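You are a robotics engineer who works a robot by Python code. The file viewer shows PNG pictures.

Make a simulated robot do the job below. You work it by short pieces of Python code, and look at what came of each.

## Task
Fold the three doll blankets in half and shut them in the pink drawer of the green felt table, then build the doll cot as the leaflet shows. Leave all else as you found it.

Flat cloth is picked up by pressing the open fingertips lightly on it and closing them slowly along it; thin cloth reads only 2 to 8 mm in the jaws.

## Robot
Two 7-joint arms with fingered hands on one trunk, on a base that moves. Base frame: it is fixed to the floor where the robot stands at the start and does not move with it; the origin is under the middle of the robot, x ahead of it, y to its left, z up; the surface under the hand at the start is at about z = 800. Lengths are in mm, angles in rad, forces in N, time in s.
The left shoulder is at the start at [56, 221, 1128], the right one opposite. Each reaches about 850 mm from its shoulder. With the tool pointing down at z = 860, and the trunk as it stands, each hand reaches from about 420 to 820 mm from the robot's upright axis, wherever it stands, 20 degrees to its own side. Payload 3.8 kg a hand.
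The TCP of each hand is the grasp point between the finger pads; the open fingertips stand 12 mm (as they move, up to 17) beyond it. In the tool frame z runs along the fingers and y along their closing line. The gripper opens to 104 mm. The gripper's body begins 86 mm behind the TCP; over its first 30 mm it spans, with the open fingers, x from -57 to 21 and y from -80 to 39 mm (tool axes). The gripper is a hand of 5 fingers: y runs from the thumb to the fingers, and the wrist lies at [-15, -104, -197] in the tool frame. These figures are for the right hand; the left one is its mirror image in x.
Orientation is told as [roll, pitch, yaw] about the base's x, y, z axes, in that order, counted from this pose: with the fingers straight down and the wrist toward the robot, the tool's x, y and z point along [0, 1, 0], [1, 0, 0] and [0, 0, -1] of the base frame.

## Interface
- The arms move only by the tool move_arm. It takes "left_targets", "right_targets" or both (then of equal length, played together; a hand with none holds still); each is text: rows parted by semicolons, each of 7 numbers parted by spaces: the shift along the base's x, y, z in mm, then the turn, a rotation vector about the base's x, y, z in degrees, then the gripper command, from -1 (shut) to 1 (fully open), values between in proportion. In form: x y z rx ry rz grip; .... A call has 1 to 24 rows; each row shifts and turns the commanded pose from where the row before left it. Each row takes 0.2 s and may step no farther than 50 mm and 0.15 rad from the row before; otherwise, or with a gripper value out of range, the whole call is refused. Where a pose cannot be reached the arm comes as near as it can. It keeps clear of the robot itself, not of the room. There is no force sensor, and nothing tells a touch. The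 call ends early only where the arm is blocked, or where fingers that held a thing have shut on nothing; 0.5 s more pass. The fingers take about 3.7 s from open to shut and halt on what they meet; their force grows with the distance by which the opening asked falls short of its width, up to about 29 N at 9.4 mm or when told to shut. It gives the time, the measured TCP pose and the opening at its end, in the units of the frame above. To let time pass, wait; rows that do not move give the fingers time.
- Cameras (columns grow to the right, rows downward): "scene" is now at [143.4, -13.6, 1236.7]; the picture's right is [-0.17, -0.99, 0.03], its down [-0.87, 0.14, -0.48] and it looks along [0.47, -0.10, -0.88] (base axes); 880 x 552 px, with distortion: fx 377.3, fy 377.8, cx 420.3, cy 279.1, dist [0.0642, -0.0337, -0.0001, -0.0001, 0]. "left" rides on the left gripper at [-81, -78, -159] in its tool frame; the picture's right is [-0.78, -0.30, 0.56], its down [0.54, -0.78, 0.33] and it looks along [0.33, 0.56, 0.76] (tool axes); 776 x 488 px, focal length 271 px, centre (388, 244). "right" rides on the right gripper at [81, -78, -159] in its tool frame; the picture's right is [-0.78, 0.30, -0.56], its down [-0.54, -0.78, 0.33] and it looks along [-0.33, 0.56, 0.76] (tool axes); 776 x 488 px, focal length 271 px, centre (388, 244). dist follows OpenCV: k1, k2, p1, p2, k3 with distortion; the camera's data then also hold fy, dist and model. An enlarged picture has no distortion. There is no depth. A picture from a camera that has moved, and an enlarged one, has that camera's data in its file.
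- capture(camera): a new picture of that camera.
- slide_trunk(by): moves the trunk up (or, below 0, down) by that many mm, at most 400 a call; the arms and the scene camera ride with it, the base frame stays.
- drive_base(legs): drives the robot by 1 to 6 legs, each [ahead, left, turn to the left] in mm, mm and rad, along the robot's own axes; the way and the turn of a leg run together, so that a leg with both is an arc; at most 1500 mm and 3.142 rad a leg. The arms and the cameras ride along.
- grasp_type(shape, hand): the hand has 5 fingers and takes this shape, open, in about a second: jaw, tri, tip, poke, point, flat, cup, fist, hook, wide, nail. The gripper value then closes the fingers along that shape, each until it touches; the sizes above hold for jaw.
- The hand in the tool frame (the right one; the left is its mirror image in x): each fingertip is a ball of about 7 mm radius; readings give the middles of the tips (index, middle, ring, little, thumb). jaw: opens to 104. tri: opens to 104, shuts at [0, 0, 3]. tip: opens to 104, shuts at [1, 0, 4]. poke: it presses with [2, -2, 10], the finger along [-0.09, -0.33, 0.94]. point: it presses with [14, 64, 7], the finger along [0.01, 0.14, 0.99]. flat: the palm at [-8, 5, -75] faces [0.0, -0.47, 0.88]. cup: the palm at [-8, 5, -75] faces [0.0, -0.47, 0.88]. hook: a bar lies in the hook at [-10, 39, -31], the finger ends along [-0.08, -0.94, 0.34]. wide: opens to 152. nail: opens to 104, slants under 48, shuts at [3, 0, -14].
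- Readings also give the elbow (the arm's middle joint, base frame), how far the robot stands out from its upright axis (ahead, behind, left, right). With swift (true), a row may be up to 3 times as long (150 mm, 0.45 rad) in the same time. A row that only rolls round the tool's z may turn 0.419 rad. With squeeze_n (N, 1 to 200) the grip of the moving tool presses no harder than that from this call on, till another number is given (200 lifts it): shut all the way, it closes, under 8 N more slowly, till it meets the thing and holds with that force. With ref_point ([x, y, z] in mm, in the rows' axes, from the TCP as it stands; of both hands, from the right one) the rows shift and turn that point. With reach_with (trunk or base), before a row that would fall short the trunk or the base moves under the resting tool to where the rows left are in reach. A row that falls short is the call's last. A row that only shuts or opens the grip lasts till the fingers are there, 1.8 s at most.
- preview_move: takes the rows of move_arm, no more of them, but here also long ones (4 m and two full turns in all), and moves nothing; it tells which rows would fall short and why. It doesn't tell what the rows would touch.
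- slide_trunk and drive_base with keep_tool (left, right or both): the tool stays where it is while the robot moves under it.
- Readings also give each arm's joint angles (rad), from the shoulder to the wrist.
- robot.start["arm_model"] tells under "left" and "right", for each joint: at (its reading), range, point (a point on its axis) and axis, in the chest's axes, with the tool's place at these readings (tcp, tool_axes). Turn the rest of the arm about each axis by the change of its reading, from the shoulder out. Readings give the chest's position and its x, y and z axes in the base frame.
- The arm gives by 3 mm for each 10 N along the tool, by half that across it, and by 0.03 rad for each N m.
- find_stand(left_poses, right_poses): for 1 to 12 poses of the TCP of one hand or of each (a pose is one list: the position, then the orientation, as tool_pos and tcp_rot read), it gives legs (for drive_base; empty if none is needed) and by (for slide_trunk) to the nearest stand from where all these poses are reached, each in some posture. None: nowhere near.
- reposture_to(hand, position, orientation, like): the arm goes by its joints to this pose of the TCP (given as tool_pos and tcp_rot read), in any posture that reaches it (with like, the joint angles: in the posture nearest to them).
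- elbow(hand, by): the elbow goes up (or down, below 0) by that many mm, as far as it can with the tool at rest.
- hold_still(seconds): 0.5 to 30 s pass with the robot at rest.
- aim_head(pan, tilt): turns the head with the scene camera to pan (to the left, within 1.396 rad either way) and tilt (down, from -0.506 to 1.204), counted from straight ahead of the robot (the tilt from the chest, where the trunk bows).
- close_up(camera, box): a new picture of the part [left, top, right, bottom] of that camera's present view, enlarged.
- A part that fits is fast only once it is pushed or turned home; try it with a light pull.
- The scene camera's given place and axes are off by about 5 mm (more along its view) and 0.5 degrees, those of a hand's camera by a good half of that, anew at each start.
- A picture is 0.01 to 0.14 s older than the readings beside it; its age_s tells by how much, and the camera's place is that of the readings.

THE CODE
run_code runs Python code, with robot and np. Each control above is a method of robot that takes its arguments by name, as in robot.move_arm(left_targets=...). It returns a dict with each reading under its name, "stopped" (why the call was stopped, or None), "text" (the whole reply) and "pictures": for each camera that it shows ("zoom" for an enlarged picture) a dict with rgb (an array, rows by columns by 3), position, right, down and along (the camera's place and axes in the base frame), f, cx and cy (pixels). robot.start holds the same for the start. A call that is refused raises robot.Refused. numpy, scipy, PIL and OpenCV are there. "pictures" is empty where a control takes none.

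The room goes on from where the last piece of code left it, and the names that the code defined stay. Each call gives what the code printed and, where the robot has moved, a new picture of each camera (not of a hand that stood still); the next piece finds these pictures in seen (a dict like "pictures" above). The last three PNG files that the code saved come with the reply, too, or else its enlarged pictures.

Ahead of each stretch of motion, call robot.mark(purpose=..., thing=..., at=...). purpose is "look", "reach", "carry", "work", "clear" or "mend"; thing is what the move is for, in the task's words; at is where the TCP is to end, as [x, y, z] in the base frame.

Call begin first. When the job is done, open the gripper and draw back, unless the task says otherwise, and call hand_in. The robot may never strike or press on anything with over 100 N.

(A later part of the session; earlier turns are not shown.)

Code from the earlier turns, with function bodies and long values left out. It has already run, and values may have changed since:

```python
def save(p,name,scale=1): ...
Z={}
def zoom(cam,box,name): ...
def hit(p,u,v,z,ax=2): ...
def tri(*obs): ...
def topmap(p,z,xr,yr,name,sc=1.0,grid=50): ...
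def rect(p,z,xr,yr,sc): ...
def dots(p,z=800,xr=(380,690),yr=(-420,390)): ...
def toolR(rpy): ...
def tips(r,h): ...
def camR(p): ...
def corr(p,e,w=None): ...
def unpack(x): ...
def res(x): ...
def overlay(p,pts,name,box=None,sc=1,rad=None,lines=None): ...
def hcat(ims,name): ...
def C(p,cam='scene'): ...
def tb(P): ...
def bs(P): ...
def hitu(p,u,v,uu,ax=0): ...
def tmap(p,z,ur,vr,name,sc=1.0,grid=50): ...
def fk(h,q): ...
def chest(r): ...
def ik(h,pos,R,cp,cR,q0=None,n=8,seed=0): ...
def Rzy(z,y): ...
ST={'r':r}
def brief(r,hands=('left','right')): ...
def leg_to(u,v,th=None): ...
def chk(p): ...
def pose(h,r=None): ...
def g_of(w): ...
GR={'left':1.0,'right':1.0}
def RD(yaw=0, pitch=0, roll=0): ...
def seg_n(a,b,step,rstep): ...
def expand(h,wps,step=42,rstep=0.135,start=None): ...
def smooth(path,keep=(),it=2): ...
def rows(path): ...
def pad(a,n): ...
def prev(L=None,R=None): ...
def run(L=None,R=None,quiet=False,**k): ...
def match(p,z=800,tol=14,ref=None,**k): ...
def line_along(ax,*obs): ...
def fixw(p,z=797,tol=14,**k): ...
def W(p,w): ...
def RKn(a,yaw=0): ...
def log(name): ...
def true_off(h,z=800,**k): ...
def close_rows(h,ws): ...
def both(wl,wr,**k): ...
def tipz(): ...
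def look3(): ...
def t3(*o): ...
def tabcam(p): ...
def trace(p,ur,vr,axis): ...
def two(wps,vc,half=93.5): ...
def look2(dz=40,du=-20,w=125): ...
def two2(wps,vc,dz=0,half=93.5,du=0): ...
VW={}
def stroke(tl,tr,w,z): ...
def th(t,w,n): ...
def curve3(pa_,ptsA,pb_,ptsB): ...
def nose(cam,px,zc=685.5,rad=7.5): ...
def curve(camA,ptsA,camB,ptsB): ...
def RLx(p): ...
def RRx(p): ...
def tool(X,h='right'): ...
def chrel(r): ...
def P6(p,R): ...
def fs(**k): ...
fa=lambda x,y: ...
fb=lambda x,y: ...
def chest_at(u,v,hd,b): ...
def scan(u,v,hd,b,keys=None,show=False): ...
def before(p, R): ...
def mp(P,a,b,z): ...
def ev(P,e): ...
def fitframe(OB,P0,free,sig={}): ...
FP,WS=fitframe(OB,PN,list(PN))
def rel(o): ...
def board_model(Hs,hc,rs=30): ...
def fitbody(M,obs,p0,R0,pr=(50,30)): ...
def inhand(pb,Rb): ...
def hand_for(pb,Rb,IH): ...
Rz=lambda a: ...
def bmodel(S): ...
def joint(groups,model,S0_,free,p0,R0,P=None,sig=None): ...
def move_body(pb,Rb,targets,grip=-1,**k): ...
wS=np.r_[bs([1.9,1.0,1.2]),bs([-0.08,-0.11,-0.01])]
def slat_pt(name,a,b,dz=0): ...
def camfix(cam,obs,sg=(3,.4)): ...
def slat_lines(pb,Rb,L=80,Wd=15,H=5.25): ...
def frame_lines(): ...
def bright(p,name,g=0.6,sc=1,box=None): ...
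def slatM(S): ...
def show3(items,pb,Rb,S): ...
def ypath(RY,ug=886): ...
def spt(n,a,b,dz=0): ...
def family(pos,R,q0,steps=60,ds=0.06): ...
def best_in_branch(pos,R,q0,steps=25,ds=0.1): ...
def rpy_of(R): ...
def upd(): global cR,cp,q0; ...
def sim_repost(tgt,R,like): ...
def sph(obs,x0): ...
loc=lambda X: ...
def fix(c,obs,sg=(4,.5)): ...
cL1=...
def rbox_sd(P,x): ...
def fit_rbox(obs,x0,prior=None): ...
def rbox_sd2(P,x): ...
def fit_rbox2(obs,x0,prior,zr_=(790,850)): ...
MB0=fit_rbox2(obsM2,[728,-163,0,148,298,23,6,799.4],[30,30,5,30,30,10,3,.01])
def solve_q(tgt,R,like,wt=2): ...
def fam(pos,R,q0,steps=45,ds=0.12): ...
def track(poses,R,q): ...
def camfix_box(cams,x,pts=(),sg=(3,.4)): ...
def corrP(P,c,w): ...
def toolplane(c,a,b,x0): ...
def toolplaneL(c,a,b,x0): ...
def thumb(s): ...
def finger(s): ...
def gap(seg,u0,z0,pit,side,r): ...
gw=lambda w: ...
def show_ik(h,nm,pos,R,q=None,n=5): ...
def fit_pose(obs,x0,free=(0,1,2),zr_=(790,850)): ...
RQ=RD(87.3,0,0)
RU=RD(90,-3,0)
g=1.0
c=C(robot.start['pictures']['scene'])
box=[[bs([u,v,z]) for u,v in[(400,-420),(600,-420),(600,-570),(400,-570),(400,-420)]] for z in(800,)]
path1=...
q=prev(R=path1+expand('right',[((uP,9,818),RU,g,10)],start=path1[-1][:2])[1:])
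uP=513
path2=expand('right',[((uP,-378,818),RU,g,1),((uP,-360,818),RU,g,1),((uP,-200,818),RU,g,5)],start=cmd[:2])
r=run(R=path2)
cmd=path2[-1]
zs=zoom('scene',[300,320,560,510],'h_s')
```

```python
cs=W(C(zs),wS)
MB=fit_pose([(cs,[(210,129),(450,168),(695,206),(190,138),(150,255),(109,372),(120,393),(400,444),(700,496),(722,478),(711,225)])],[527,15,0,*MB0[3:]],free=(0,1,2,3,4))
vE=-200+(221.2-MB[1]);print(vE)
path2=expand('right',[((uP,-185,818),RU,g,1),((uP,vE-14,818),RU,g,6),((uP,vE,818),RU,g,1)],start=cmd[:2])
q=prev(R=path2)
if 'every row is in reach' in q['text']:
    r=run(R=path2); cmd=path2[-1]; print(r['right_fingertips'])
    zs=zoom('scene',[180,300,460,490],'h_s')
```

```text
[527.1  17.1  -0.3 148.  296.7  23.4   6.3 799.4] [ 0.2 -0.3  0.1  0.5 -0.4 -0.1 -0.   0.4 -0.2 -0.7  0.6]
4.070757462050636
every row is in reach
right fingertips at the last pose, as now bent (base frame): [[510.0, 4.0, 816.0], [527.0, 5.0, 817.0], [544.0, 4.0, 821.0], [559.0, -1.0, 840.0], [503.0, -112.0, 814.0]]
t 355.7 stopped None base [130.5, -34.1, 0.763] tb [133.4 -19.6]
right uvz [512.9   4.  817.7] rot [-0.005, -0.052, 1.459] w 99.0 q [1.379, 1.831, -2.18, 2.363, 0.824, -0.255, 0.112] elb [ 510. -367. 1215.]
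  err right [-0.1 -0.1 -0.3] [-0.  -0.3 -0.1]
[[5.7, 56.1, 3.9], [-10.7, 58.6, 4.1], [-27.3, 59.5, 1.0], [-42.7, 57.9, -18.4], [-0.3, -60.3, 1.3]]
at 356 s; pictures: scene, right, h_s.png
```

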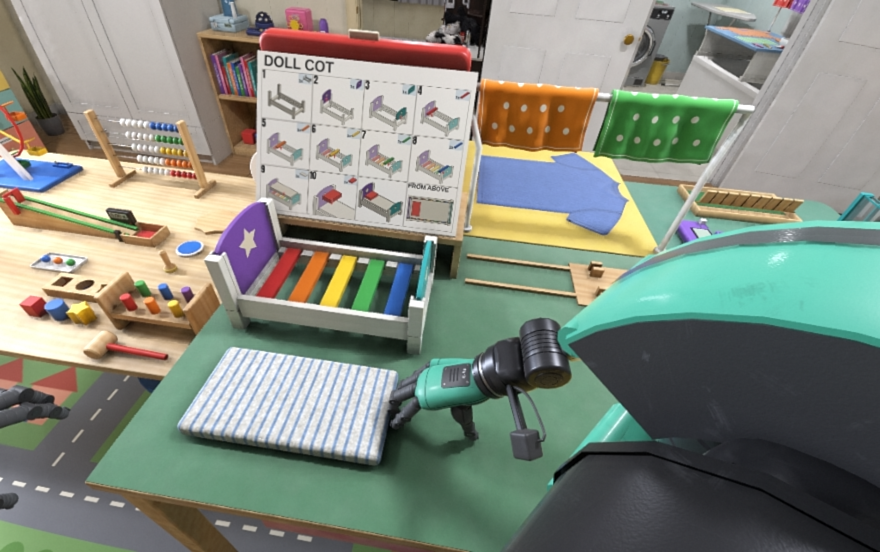

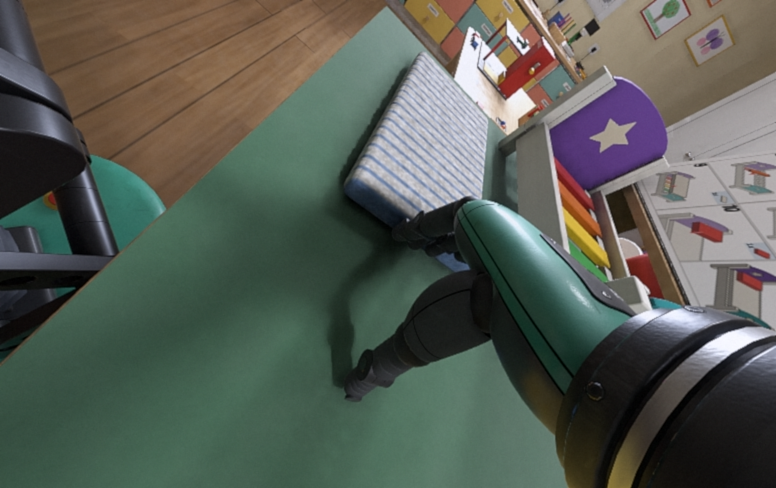

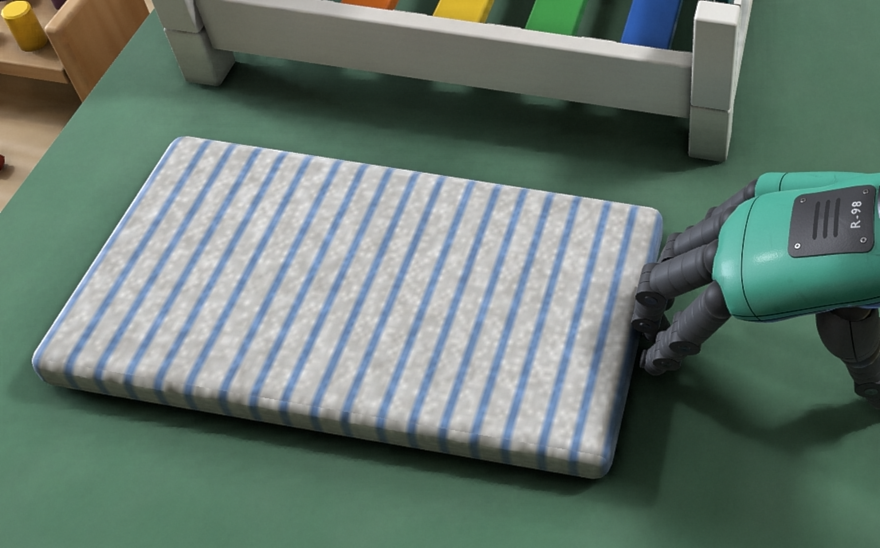

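```python
cs=W(C(zs),wS)
MB=fit_pose([(cs,[(190,136),(420,172),(650,207),(172,143),(100,253),(32,360),(45,382),(300,428),(595,478),(612,460),(662,225)])],[527,221,0,*MB0[3:]],free=(0,1,2))
c=W(C(Z['leaf2']),wS)
bl=tb(hit(c,840,566,916)) if False else None
cf=W(C(seen['scene']),wS)
b1=tb(hit(cf,456,236,916));print('leaflet bottom right',b1.round(1),'top right',hitu(cf,476,74,b1[1],ax=1).round(1),'shelf front',tb(hit(cf,440,239,914)).round(1))
RR=RD(85.6,0,-15);RLp=RD(-25,-8,0)
ptL=np.array([-14,64,0.])
tL=lambda tip:np.array(tip,float)-RLp@ptL
print(tL((440,221,816)))
Lw=[(tL((425,240,880)),RLp,GR['left'],5),(tL((440,221,816)),RLp,GR['left'],2),(tL((450,221,816)),RLp,GR['left'],1),(tL((450,221,905)),RLp,GR['left'],2),(tL((676,221,905)),RLp,GR['left'],5),(tL((676,221,884)),RLp,GR['left'],1)]
Rw=[((513,-4,850),RU,1,1),((600,200,865),RR,1,4),((616,221,820),RR,1,2),((609,221,820),RR,1,1),((609,221,909),RR,1,2),((835,221,909),RR,1,5),((835,221,888),RR,1,1)]
q=prev(L=expand('left',Lw),R=expand('right',Rw,start=cmd[:2]))
```

```text
[527.5 221.7  -0.1 148.1 298.   23.4   6.3 799.4] [-0.1 -0.3  0.1 -0.9 -0.7 -0.9 -0.2  0.4 -0.3 -1.3 -1.8]
leaflet bottom right [875.3   8.4 916. ] top right [-4034.5     8.4  2382.6] shelf front [860.8  39.6 914. ]
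[388.477 260.473 807.093]
every row is in reach
left fingertips at the last pose, as now bent (base frame): [[685.0, 162.0, 878.0], [694.0, 176.0, 878.0], [702.0, 190.0, 881.0], [709.0, 204.0, 897.0], [608.0, 216.0, 865.0]]
right fingertips at the last pose, as now bent (base frame): [[859.0, 184.0, 882.0], [876.0, 184.0, 887.0], [891.0, 182.0, 894.0], [900.0, 178.0, 917.0], [843.0, 69.0, 887.0]]
at 356 s; pictures: scene
```

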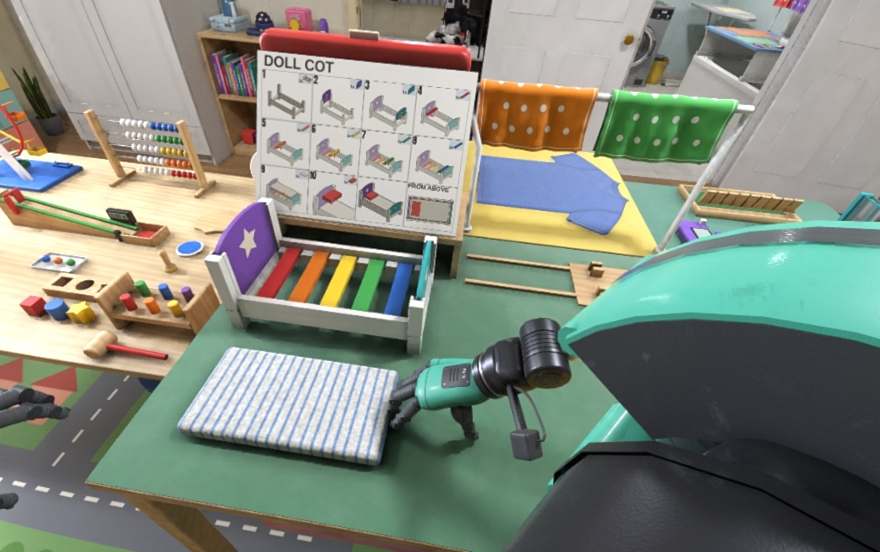

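```python
c=W(C(Z['leaf2']),wS)
bl=tb(hit(c,118,447,935));br=tb(hit(c,690,547,925));print(bl.round(1),br.round(1))
# leaflet plane from two views: corners of the printed grid
c1=C(VW['L1'],'right');c1=cL1
for n,a,b in(('grid top right',(740,129),(753,170)),('grid bottom right',(697,545),(453,189))):
    print(n,t3((c,*a),(c1,*b)))
b0=tb(hit(cf,267,215,916));print(b0.round(1),np.round(hitu(cf,258,53,b0[1],ax=1),1))
overlay(c1,[],'o1.png',box=(430,30,776,220),sc=3);
```

```text
[885.3 428.9 935. ] [865.1  14.3 925. ]
grid top right (array([1001.7,   18.3, 1153.3]), array([0., 0.]))
grid bottom right (array([873.8,   9.8, 922.5]), array([0.9, 0.9]))
[863.4 402.5 916. ] [ 968.7  402.5 1186.3]
at 356 s; pictures: o1.png
```

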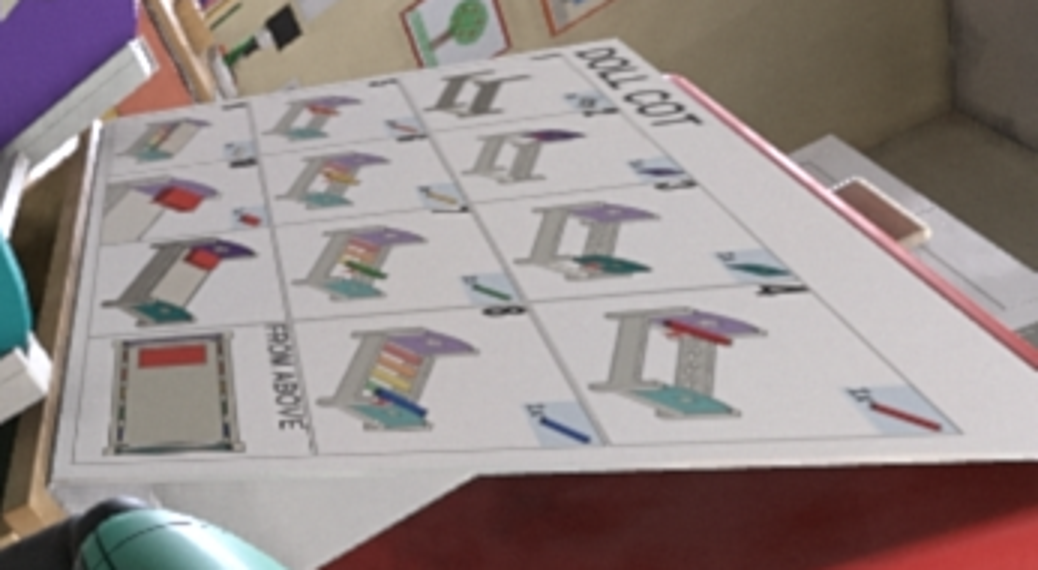

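```python
RR=RD(85.6,0,-18)
robot.mark(purpose='reach',thing='mattress',at=list(bs([617,221,820])))
path=expand('right',[((513,-4,836),RU,1,1),((535,40,862),RD(89,-2,-5),1),((570,140,868),RD(87,-1,-12),1)],start=cmd[:2])
r=run(R=smooth(path,keep=(1,),it=1)); cmd=path[-1]
r=robot.grasp_type(shape='tri',hand='right'); GR['right']=1.0
r=robot.grasp_type(shape='point',hand='left'); GR['left']=1.0; brief(r); print(r['left_fingertips'])
```

```text
t 357.3 stopped None base [130.5, -34.1, 0.763] tb [133.4 -19.6]
right uvz [569.5 141.1 868.6] rot [-0.216, -0.014, 1.407] w 99.0 q [1.525, 1.384, -1.991, 2.278, 0.578, -0.684, 0.639] elb [ 591. -261. 1196.]
  err right [-0.5  1.1  0.6] [-0.2 -0.4 -0.1]
t 359.8 stopped None base [130.4, -34.2, 0.763] tb [133.4 -19.7]
left uvz [364.5 452.8 899.9] rot [-0.003, -0.433, -0.195] w 0.0 q [1.426, 1.089, -1.836, 1.787, 2.512, -0.195, -1.241] elb [-102.  420. 1175.]
right uvz [569.8 140.7 868.2] rot [-0.218, -0.017, 1.409] w 97.6 q [1.524, 1.384, -1.991, 2.276, 0.574, -0.681, 0.639] elb [ 591. -261. 1196.]
[[-14.3, 61.5, 1.4], [8.6, -8.0, -52.1], [25.4, -8.8, -60.4], [36.9, -10.3, -60.2], [-17.0, 33.4, -26.6]]
at 360 s; pictures: scene, right, left
```

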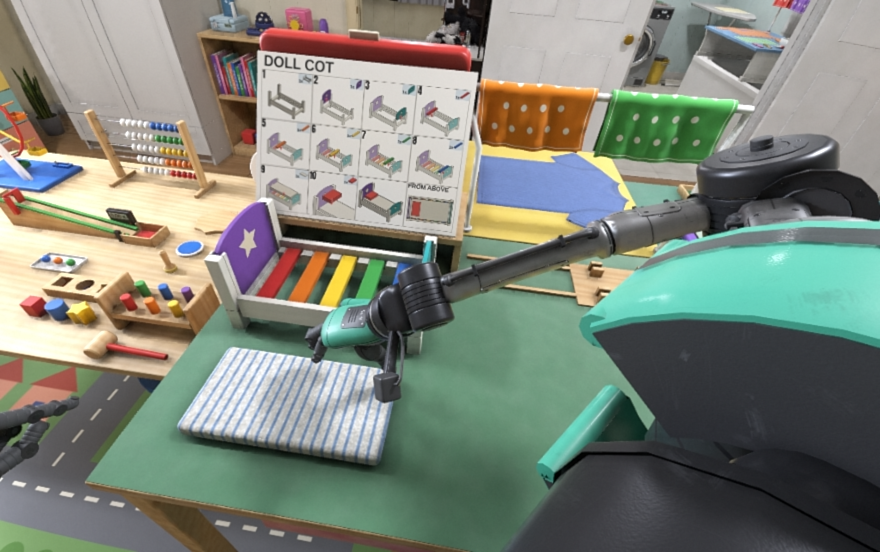

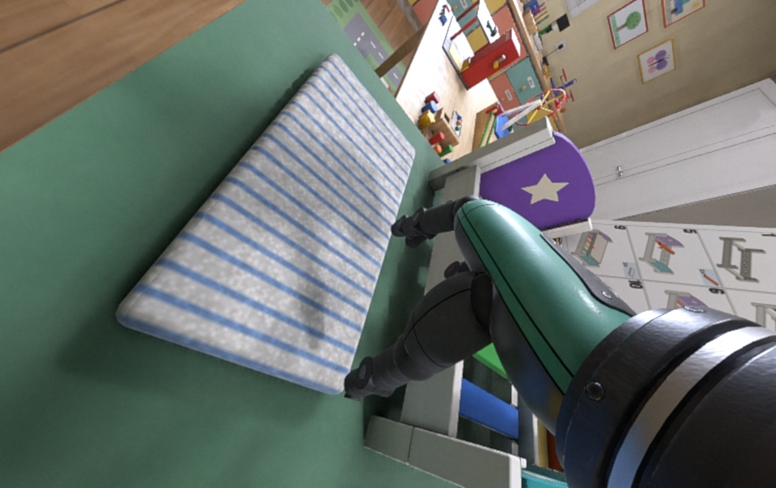

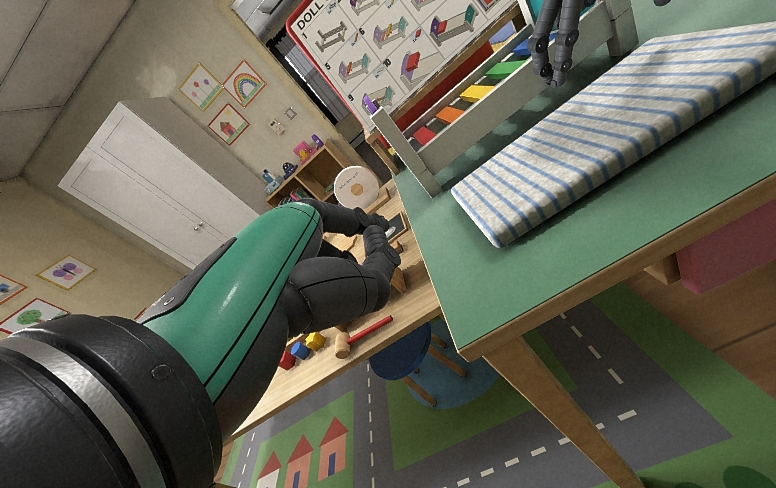

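```python
ptL=np.array([-14.3,62.5,1.0])
g=g_of(80)
Lp=smooth(expand('left',[(tL((430,250,872)),RLp,1.0,5),(tL((438,224,838)),RLp,1.0,1),(tL((440,221,824)),RLp,1.0,1),(tL((440,221,816)),RLp,1.0,1)]),keep=(6,7),it=1)
Rp=expand('right',[((608,205,862),RR,g_of(88),4),((617,221,848),RR,g,1),((618,221,834),RR,g,1),((618,221,824),RR,g,1),((618,221,819),RR,g,1)],start=cmd[:2])
print(len(Lp),len(Rp))
q=prev(L=Lp,R=Rp)
if 'every row is in reach' in q['text']:
    r=run(L=Lp,R=Rp); cmdL=Lp[-1]; cmdR=Rp[-1]; print(r['right_fingertips'],r['left_fingertips'])
    zr=zoom('right',[250,150,520,440],'h_r');bright(zr,'h_r.png',0.7)
    zl=zoom('left',[290,150,520,340],'h_l');bright(zl,'h_l.png',0.7)
    zs=zoom('scene',[150,290,430,490],'h_s')
```

```text
9 9
every row is in reach
left fingertips at the last pose, as now bent (base frame): [[459.0, 174.0, 814.0], [407.0, 231.0, 864.0], [413.0, 247.0, 870.0], [418.0, 258.0, 874.0], [429.0, 187.0, 840.0]]
right fingertips at the last pose, as now bent (base frame): [[642.0, 210.0, 813.0], [658.0, 208.0, 818.0], [643.0, 144.0, 879.0], [651.0, 141.0, 889.0], [627.0, 93.0, 818.0]]
t 364.9 stopped None base [130.4, -34.2, 0.763] tb [133.4 -19.7]
left uvz [388.9 260.6 808.6] rot [-0.002, -0.138, -0.546] w 0.0 q [1.826, 0.407, -2.508, 1.885, 2.335, 0.126, -0.777] elb [  86.  419. 1243.]
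right uvz [617.5 221.2 818.8] rot [-0.316, -0.002, 1.382] w 80.5 q [1.457, 1.025, -1.972, 1.906, 0.48, -0.681, 0.777] elb [ 614. -162. 1173.]
  err left [-0.9  0.4  0.3] [-0.1  0.1 -0. ]
  err right [-0.5  0.2 -0.2] [ 0.1 -0.1 -0.1]
[[9.5, 47.4, 3.8], [-8.5, 47.2, 3.9], [-24.7, -7.0, -55.3], [-35.3, -7.8, -62.0], [-0.1, -47.6, 3.2]] [[-12.4, 58.7, 3.1], [8.5, -7.1, -56.6], [25.1, -8.1, -62.8], [36.8, -9.9, -66.8], [-18.2, 30.8, -27.5]]
at 365 s; pictures: scene, right, left, h_r.png, h_l.png, h_s.png
```

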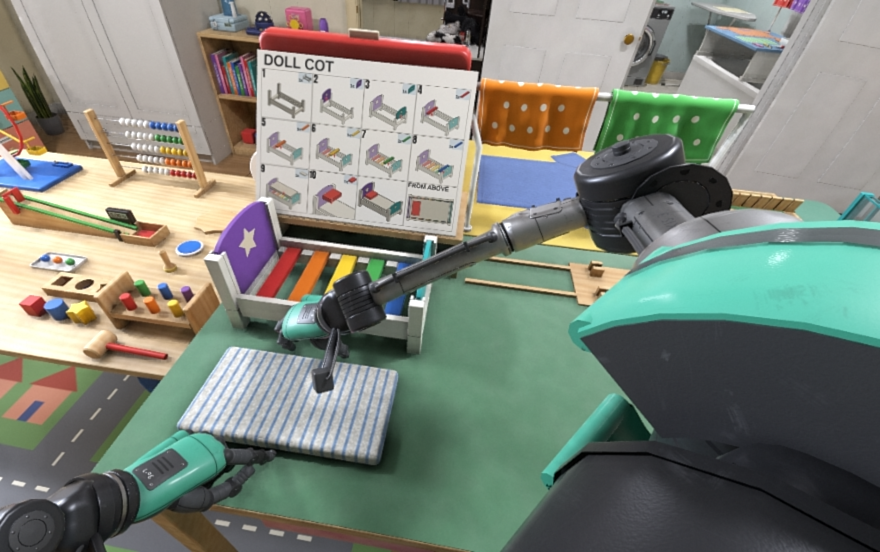

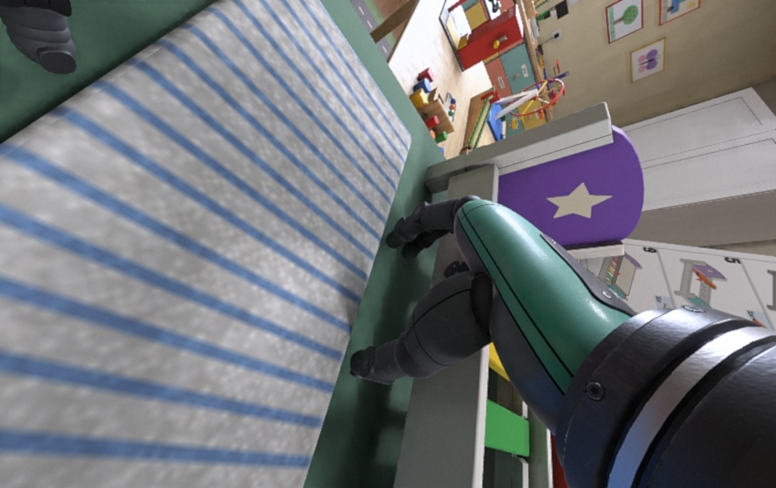

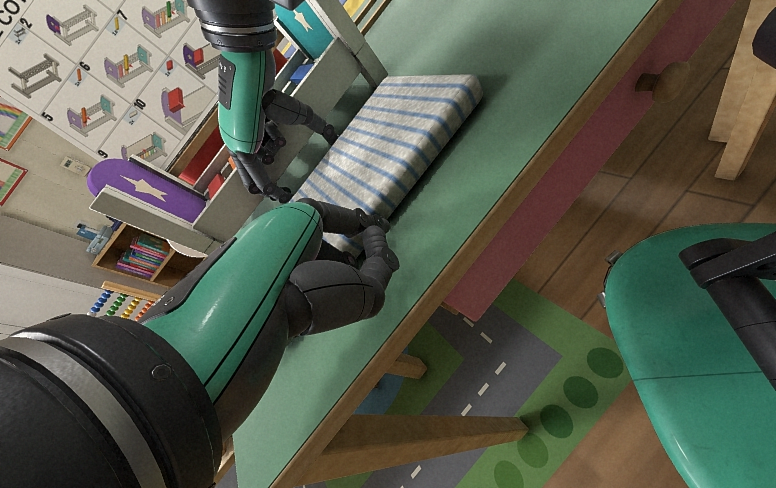

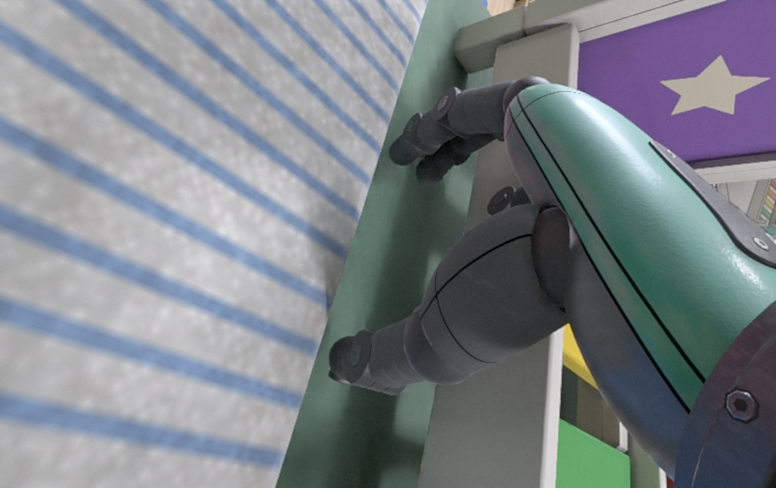

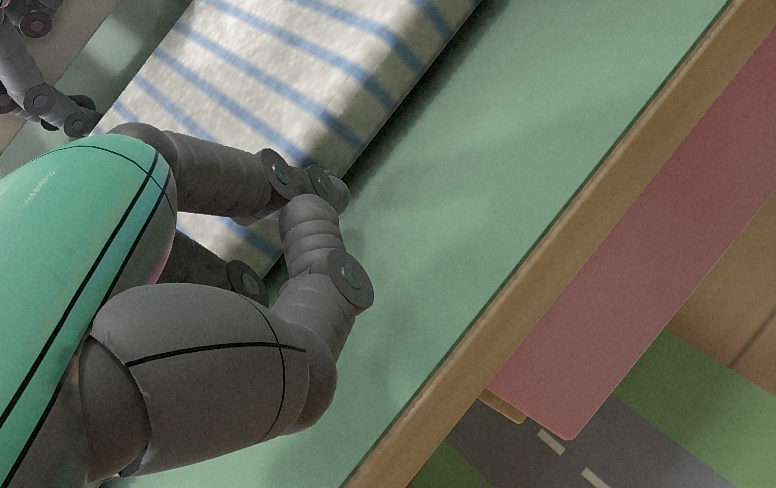

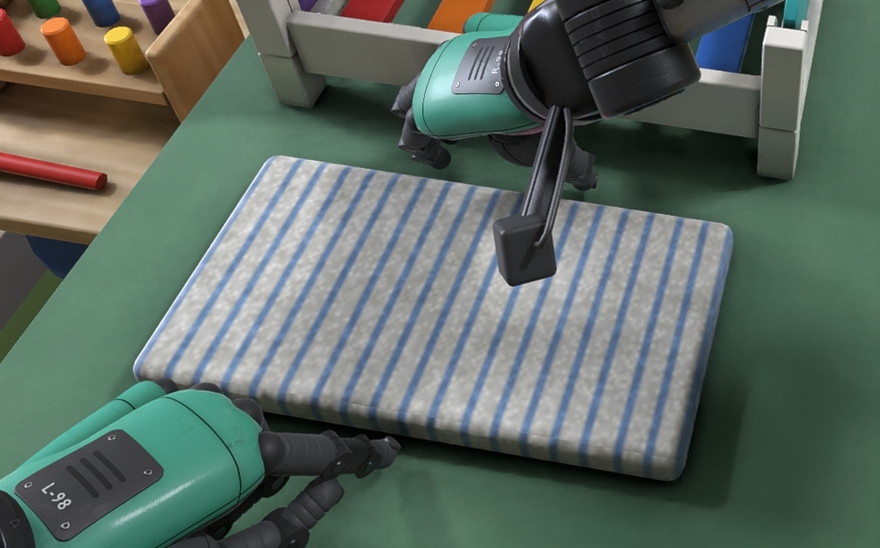

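```python
cs=W(C(zs),wS);cz=C(zr,'right');cf=C(seen['right'],'right')
w=camfix_box([(cz,[(427,0),(380,155),(330,310),(277,487)]),(cf,[(0,141),(110,69),(218,0),(322,0),(408,132)])],MB,pts=[(cf,ev(FP,'-Do,Lh+pw,zt'),603,102),(cf,ev(FP,'-Dc,Lh-pw,zt'),612,142),(cz,ev(FP,'-Do,Lh-pw,0'),452,53)])
cw=W(cz,w);cwf=W(cf,w)
print('L tip',t3((cs,387,453),(cwf,52,55)),tb(tips(ST['r'],'left')[0]).round(1))
tp=tips(ST['r'],'right')
print('R idx',t3((cs,437,156),(cw,404,151)),tb(tp[0]).round(1));print('R th',t3((cs,583,180),(cw,346,357)),tb(tp[4]).round(1))
print('R idxDIP',t3((cs,420,153),(cw,413,127)))
zt=zoom('right',[0,0,160,110],'h_t');bright(zt,'h_t.png',0.55)
zs2=zoom('scene',[235,430,305,480],'h_s2');bright(zs2,'h_s2.png',0.55)
```

```text
[-1.1  0.3 -0.6  0.7 -0.1  0.2  0.   0.8 -0.2  1.3  0.  -0.3  0.2 -0.6 -0.7]
shift at TCP [ 3.4 -1.9  0.2] [ 0.33 -0.36 -0.11]
L tip (array([441.2, 223.5, 808.9]), array([0.9, 0.9])) [436.8 224.6 813.6]
R idx (array([625.4, 272.7, 809.1]), array([0.7, 0.7])) [613.4 269.1 812.3]
R th (array([616.3, 172.7, 818.8]), array([0.7, 0.7])) [614.8 173.7 815.7]
R idxDIP (array([619.3, 280.7, 817.2]), array([0.1, 0.1]))
at 365 s; pictures: h_t.png, h_s2.png
```

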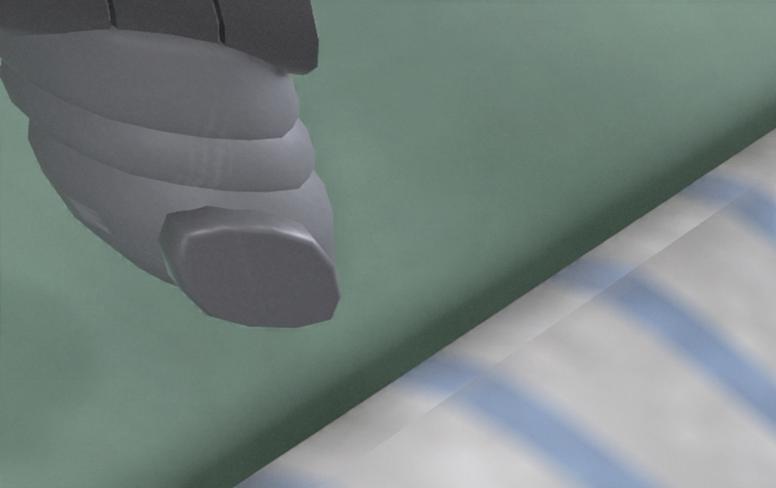

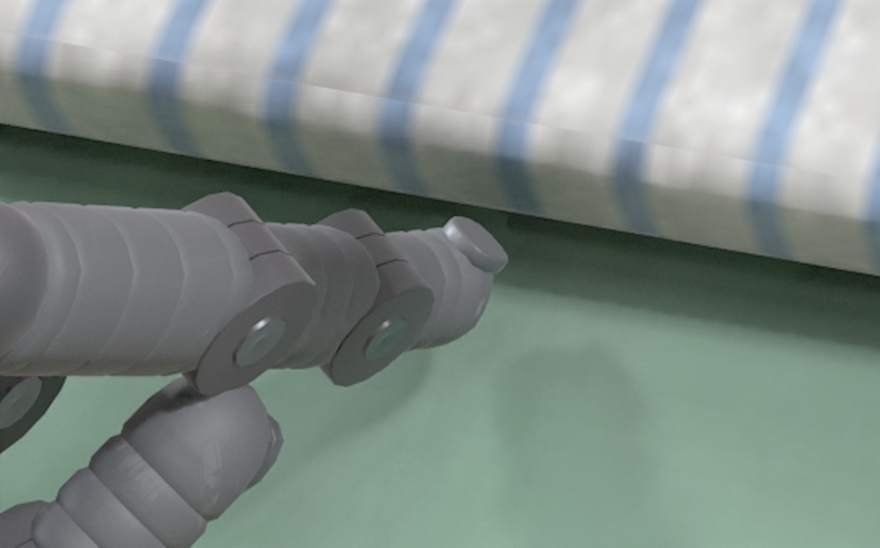

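```python
def dual(steps,**kw):
    """steps: list of (dL,dR,n) cumulative offsets from the commanded poses"""
    global cmdL,cmdR
    Lp=expand('left',[(cmdL[0]+np.array(a,float),cmdL[1],GR['left'],n) for a,b,n in steps],start=cmdL[:2])
    Rp=expand('right',[(cmdR[0]+np.array(b,float),cmdR[1],GR['right'],n) for a,b,n in steps],start=cmdR[:2])
    q=prev(L=Lp,R=Rp)
    if 'every row is in reach' not in q['text']: return None
    r=run(L=Lp,R=Rp,**kw);cmdL,cmdR=Lp[-1],Rp[-1];print(r['right_fingertips'],'\n',r['left_fingertips']);return r
r=dual([((5,-1.5,3),(-6,0,2),1),((9,-1.5,3),(-9.5,0,2),1),((12,-1.5,3),(-11.5,0,2),1)])
zr=zoom('right',[250,150,520,440],'h_r');bright(zr,'h_r.png',0.7)
zt=zoom('right',[0,0,160,110],'h_t');bright(zt,'h_t.png',0.55)
zs=zoom('scene',[150,290,430,490],'h_s')
```

```text
every row is in reach
left fingertips at the last pose, as now bent (base frame): [[471.0, 172.0, 817.0], [419.0, 229.0, 867.0], [425.0, 244.0, 873.0], [430.0, 255.0, 877.0], [441.0, 184.0, 843.0]]
right fingertips at the last pose, as now bent (base frame): [[628.0, 201.0, 814.0], [645.0, 198.0, 820.0], [631.0, 145.0, 881.0], [639.0, 143.0, 891.0], [618.0, 106.0, 818.0]]
t 366.0 stopped None base [130.4, -34.1, 0.763] tb [133.3 -19.6]
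left uvz [399.9 258.6 811.8] rot [-0.004, -0.139, -0.553] w 0.0 q [1.82, 0.386, -2.487, 1.859, 2.337, 0.105, -0.764] elb [  92.  416. 1243.]
right uvz [608.3 221.1 820.9] rot [-0.318, -0.002, 1.381] w 80.5 q [1.449, 1.025, -1.963, 1.934, 0.461, -0.71, 0.798] elb [ 613. -162. 1172.]
  err left [-1.9 -0.1  0.5] [-0.2  0.1 -0.4]
  err right [ 1.8  0.1 -0.1] [ 0.1 -0.2 -0.2]
[[7.2, 46.9, 3.5], [-8.5, 47.2, 3.9], [-24.7, -7.0, -55.3], [-35.3, -7.8, -62.0], [-0.5, -47.3, 2.6]] 
 [[-13.7, 56.3, 3.7], [8.5, -7.1, -56.6], [25.1, -8.1, -62.8], [36.8, -9.9, -66.8], [-18.2, 30.8, -27.5]]
at 366 s; pictures: scene, right, left, h_r.png, h_t.png, h_s.png
```

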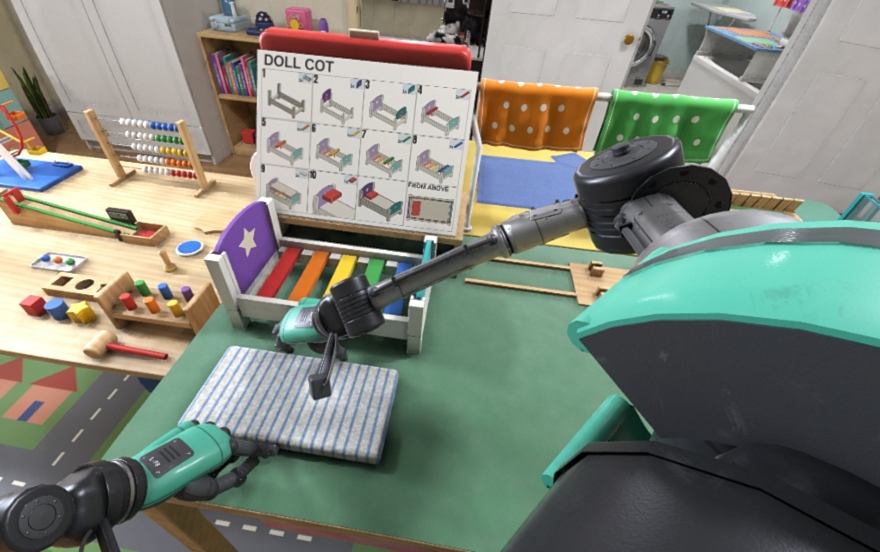

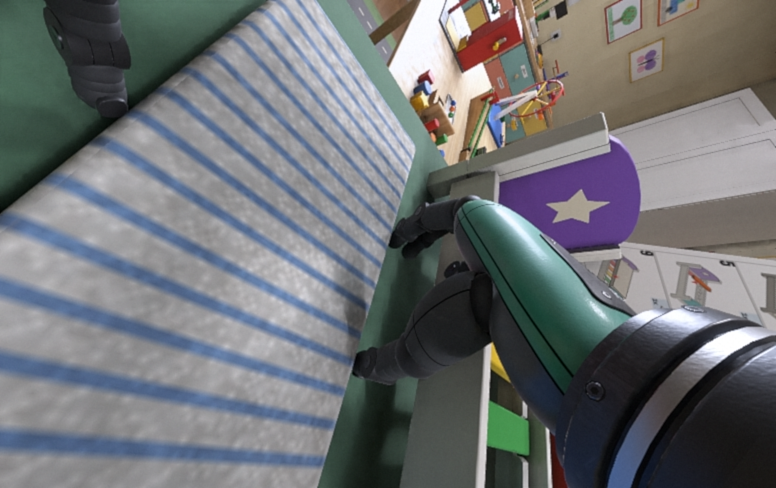

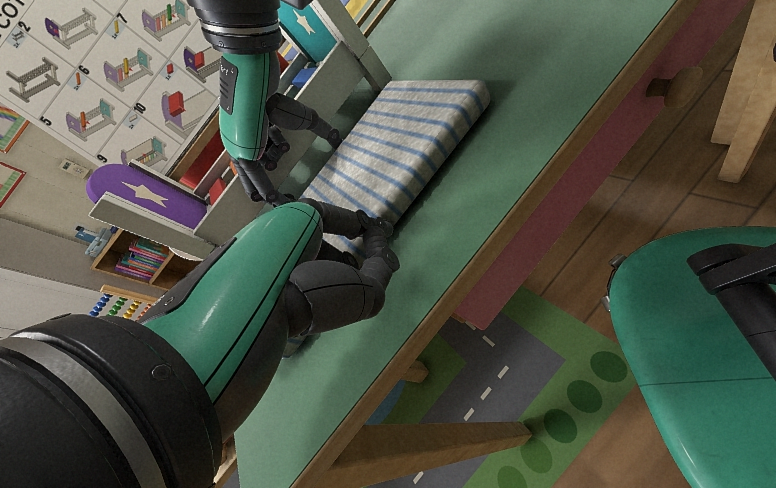

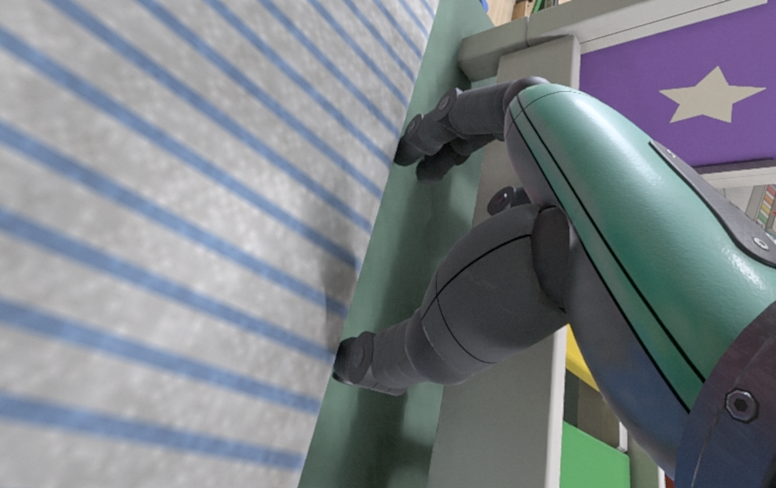

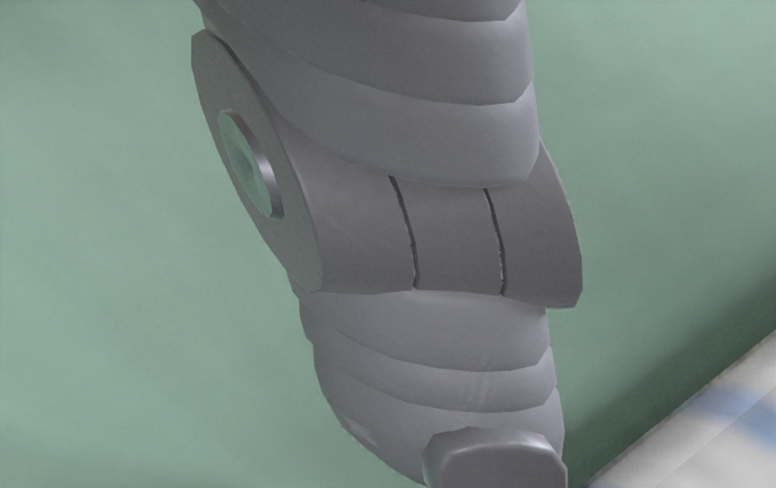

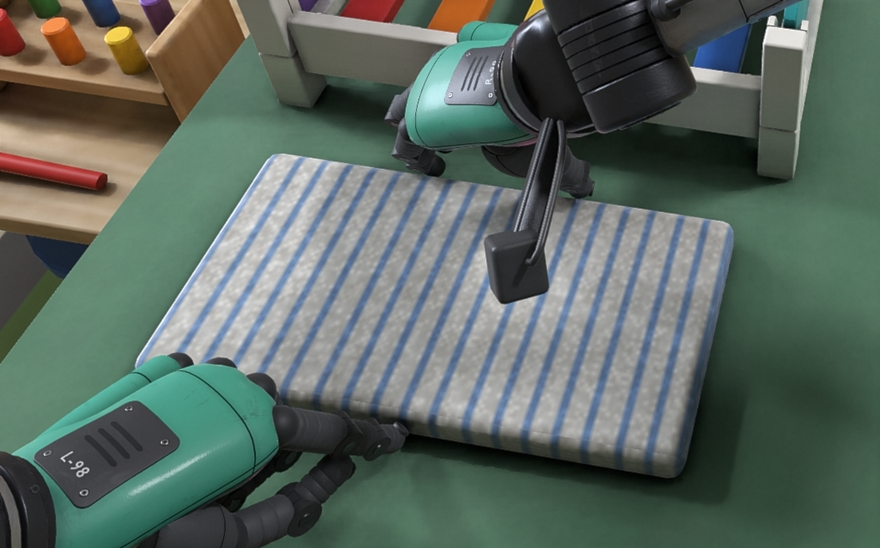

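```python
robot.mark(purpose='carry',thing='mattress',at=list(bs([833,221,889])))
r=dual([((0.5,0,4),(-0.5,0,4),1),((0.5,0,12),(-0.5,0,12),1),((0.5,0,25),(-0.5,0,25),1)])
zr=zoom('right',[250,150,520,440],'h_r');bright(zr,'h_r.png',0.7)
zl=zoom('left',[250,50,520,300],'h_l');bright(zl,'h_l.png',0.7)
zs=zoom('scene',[150,290,430,490],'h_s')
```

```text
every row is in reach
left fingertips at the last pose, as now bent (base frame): [[468.0, 172.0, 840.0], [420.0, 229.0, 892.0], [426.0, 244.0, 898.0], [430.0, 255.0, 902.0], [441.0, 184.0, 868.0]]
right fingertips at the last pose, as now bent (base frame): [[628.0, 201.0, 839.0], [644.0, 198.0, 845.0], [631.0, 145.0, 906.0], [639.0, 143.0, 916.0], [619.0, 107.0, 843.0]]
t 367.1 stopped None base [130.4, -34.2, 0.763] tb [133.4 -19.7]
left uvz [398.7 257.4 835.4] rot [-0.002, -0.136, -0.559] w 95.9 q [1.901, 0.389, -2.499, 1.913, 2.356, 0.091, -0.742] elb [  89.  414. 1265.]
right uvz [609.4 220.1 846. ] rot [-0.321, -0.002, 1.379] w 82.2 q [1.524, 1.052, -1.981, 1.984, 0.529, -0.738, 0.759] elb [ 615. -168. 1185.]
  err left [-3.6 -1.2 -0.9] [-0.   0.2 -0.8]
  err right [ 3.4 -0.9  0. ] [ 0.1 -0.4 -0.3]
[[8.4, 46.1, 3.5], [-8.5, 47.2, 3.9], [-24.7, -7.0, -55.3], [-35.3, -7.8, -62.0], [-1.3, -48.1, 2.9]] 
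 [[-14.6, 60.9, -1.2], [8.5, -7.1, -56.6], [25.1, -8.1, -62.8], [36.8, -9.9, -66.8], [-18.2, 30.8, -27.5]]
at 367 s; pictures: scene, right, left, h_r.png, h_l.png, h_s.png
```

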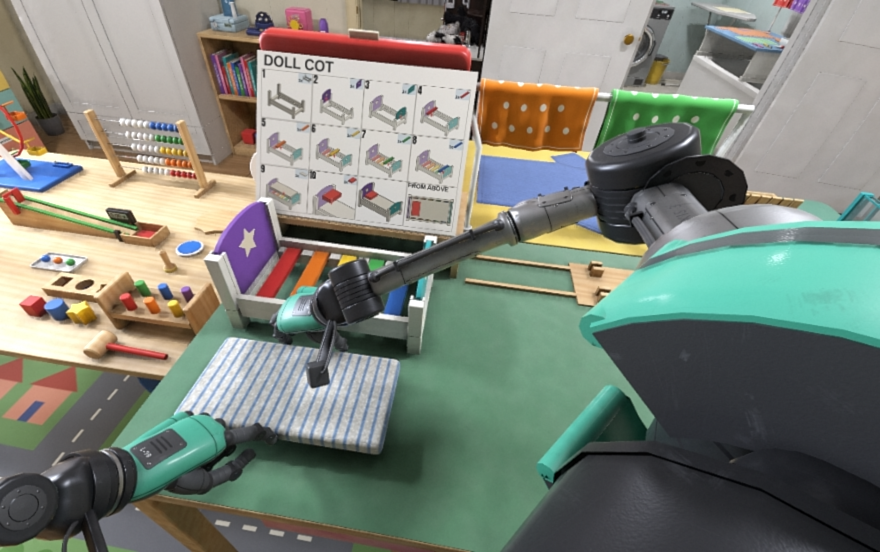

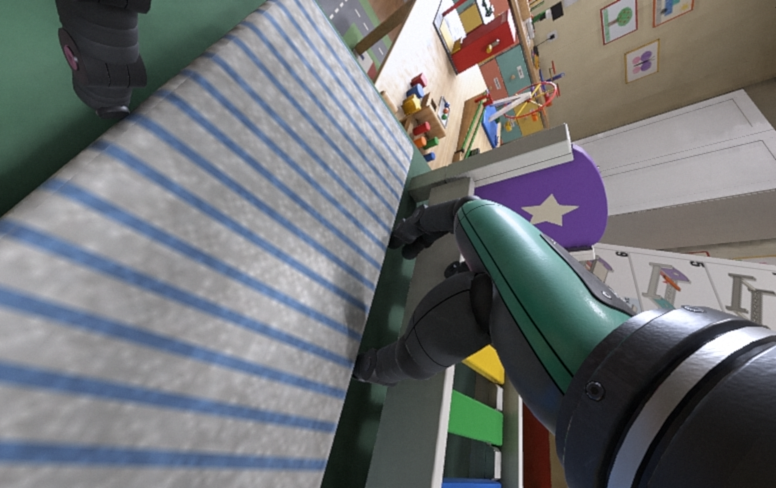

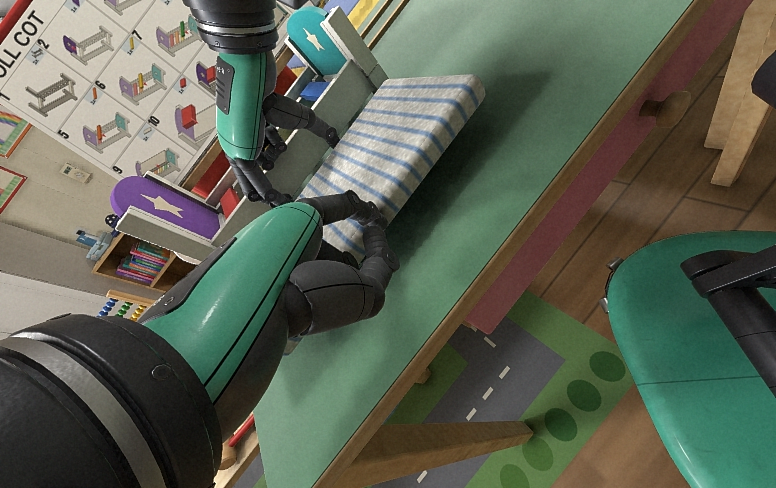

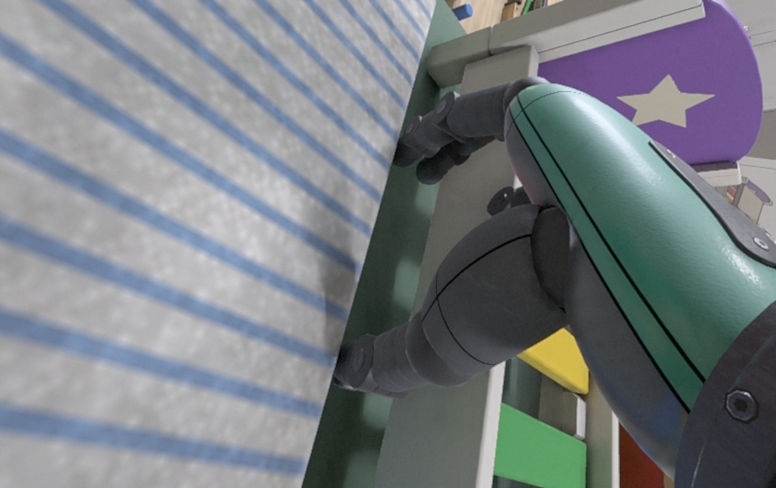

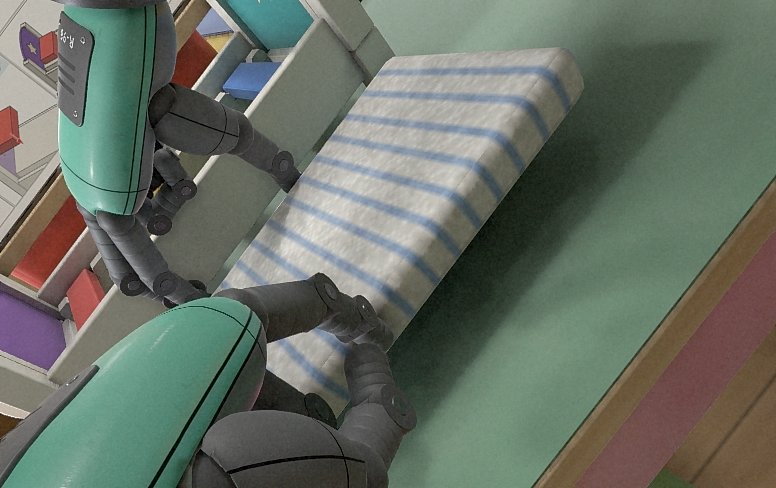

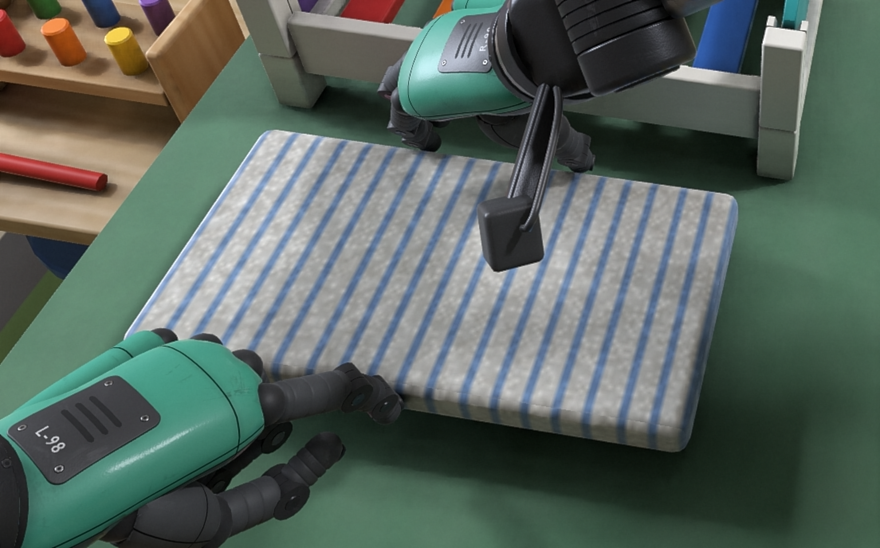

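```python
r=dual([((-0.5,0,14),(0.5,0,14),1),((3,0,42),(4.5,0,42),1),((14,0,62),(15.5,0,62),1),((24,0,68),(25.5,0,68),1)])
zs=zoom('scene',[160,230,450,450],'h_s')
zl=zoom('left',[250,50,520,300],'h_l');bright(zl,'h_l.png',0.7)
```

```text
every row is in reach
left fingertips at the last pose, as now bent (base frame): [[496.0, 167.0, 914.0], [443.0, 226.0, 960.0], [449.0, 241.0, 966.0], [454.0, 252.0, 970.0], [465.0, 181.0, 936.0]]
right fingertips at the last pose, as now bent (base frame): [[653.0, 197.0, 907.0], [669.0, 195.0, 913.0], [656.0, 143.0, 974.0], [664.0, 140.0, 984.0], [644.0, 103.0, 911.0]]
t 368.4 stopped None base [130.4, -34.2, 0.763] tb [133.4 -19.7]
left uvz [422.9 257.4 903.6] rot [-0.003, -0.133, -0.559] w 95.9 q [2.068, 0.374, -2.45, 1.95, 2.409, -0.012, -0.651] elb [  87.  403. 1313.]
right uvz [634.3 221.1 914.2] rot [-0.321, -0.002, 1.377] w 78.4 q [1.689, 1.131, -1.963, 2.021, 0.789, -0.77, 0.55] elb [ 614. -188. 1214.]
  err left [-3.4 -1.3 -0.7] [ 0.   0.4 -0.8]
  err right [2.8 0.1 0.2] [ 0.1 -0.4 -0.4]
[[7.0, 46.5, 3.8], [-8.8, 45.8, 3.5], [-23.8, -7.3, -59.0], [-36.3, -8.3, -64.3], [-3.3, -45.5, 2.4]] 
 [[-13.0, 62.0, -0.4], [8.5, -7.1, -56.6], [25.1, -8.1, -62.8], [36.8, -9.9, -66.8], [-18.2, 30.8, -27.5]]
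at 368 s; pictures: scene, right, left, h_s.png, h_l.png
```

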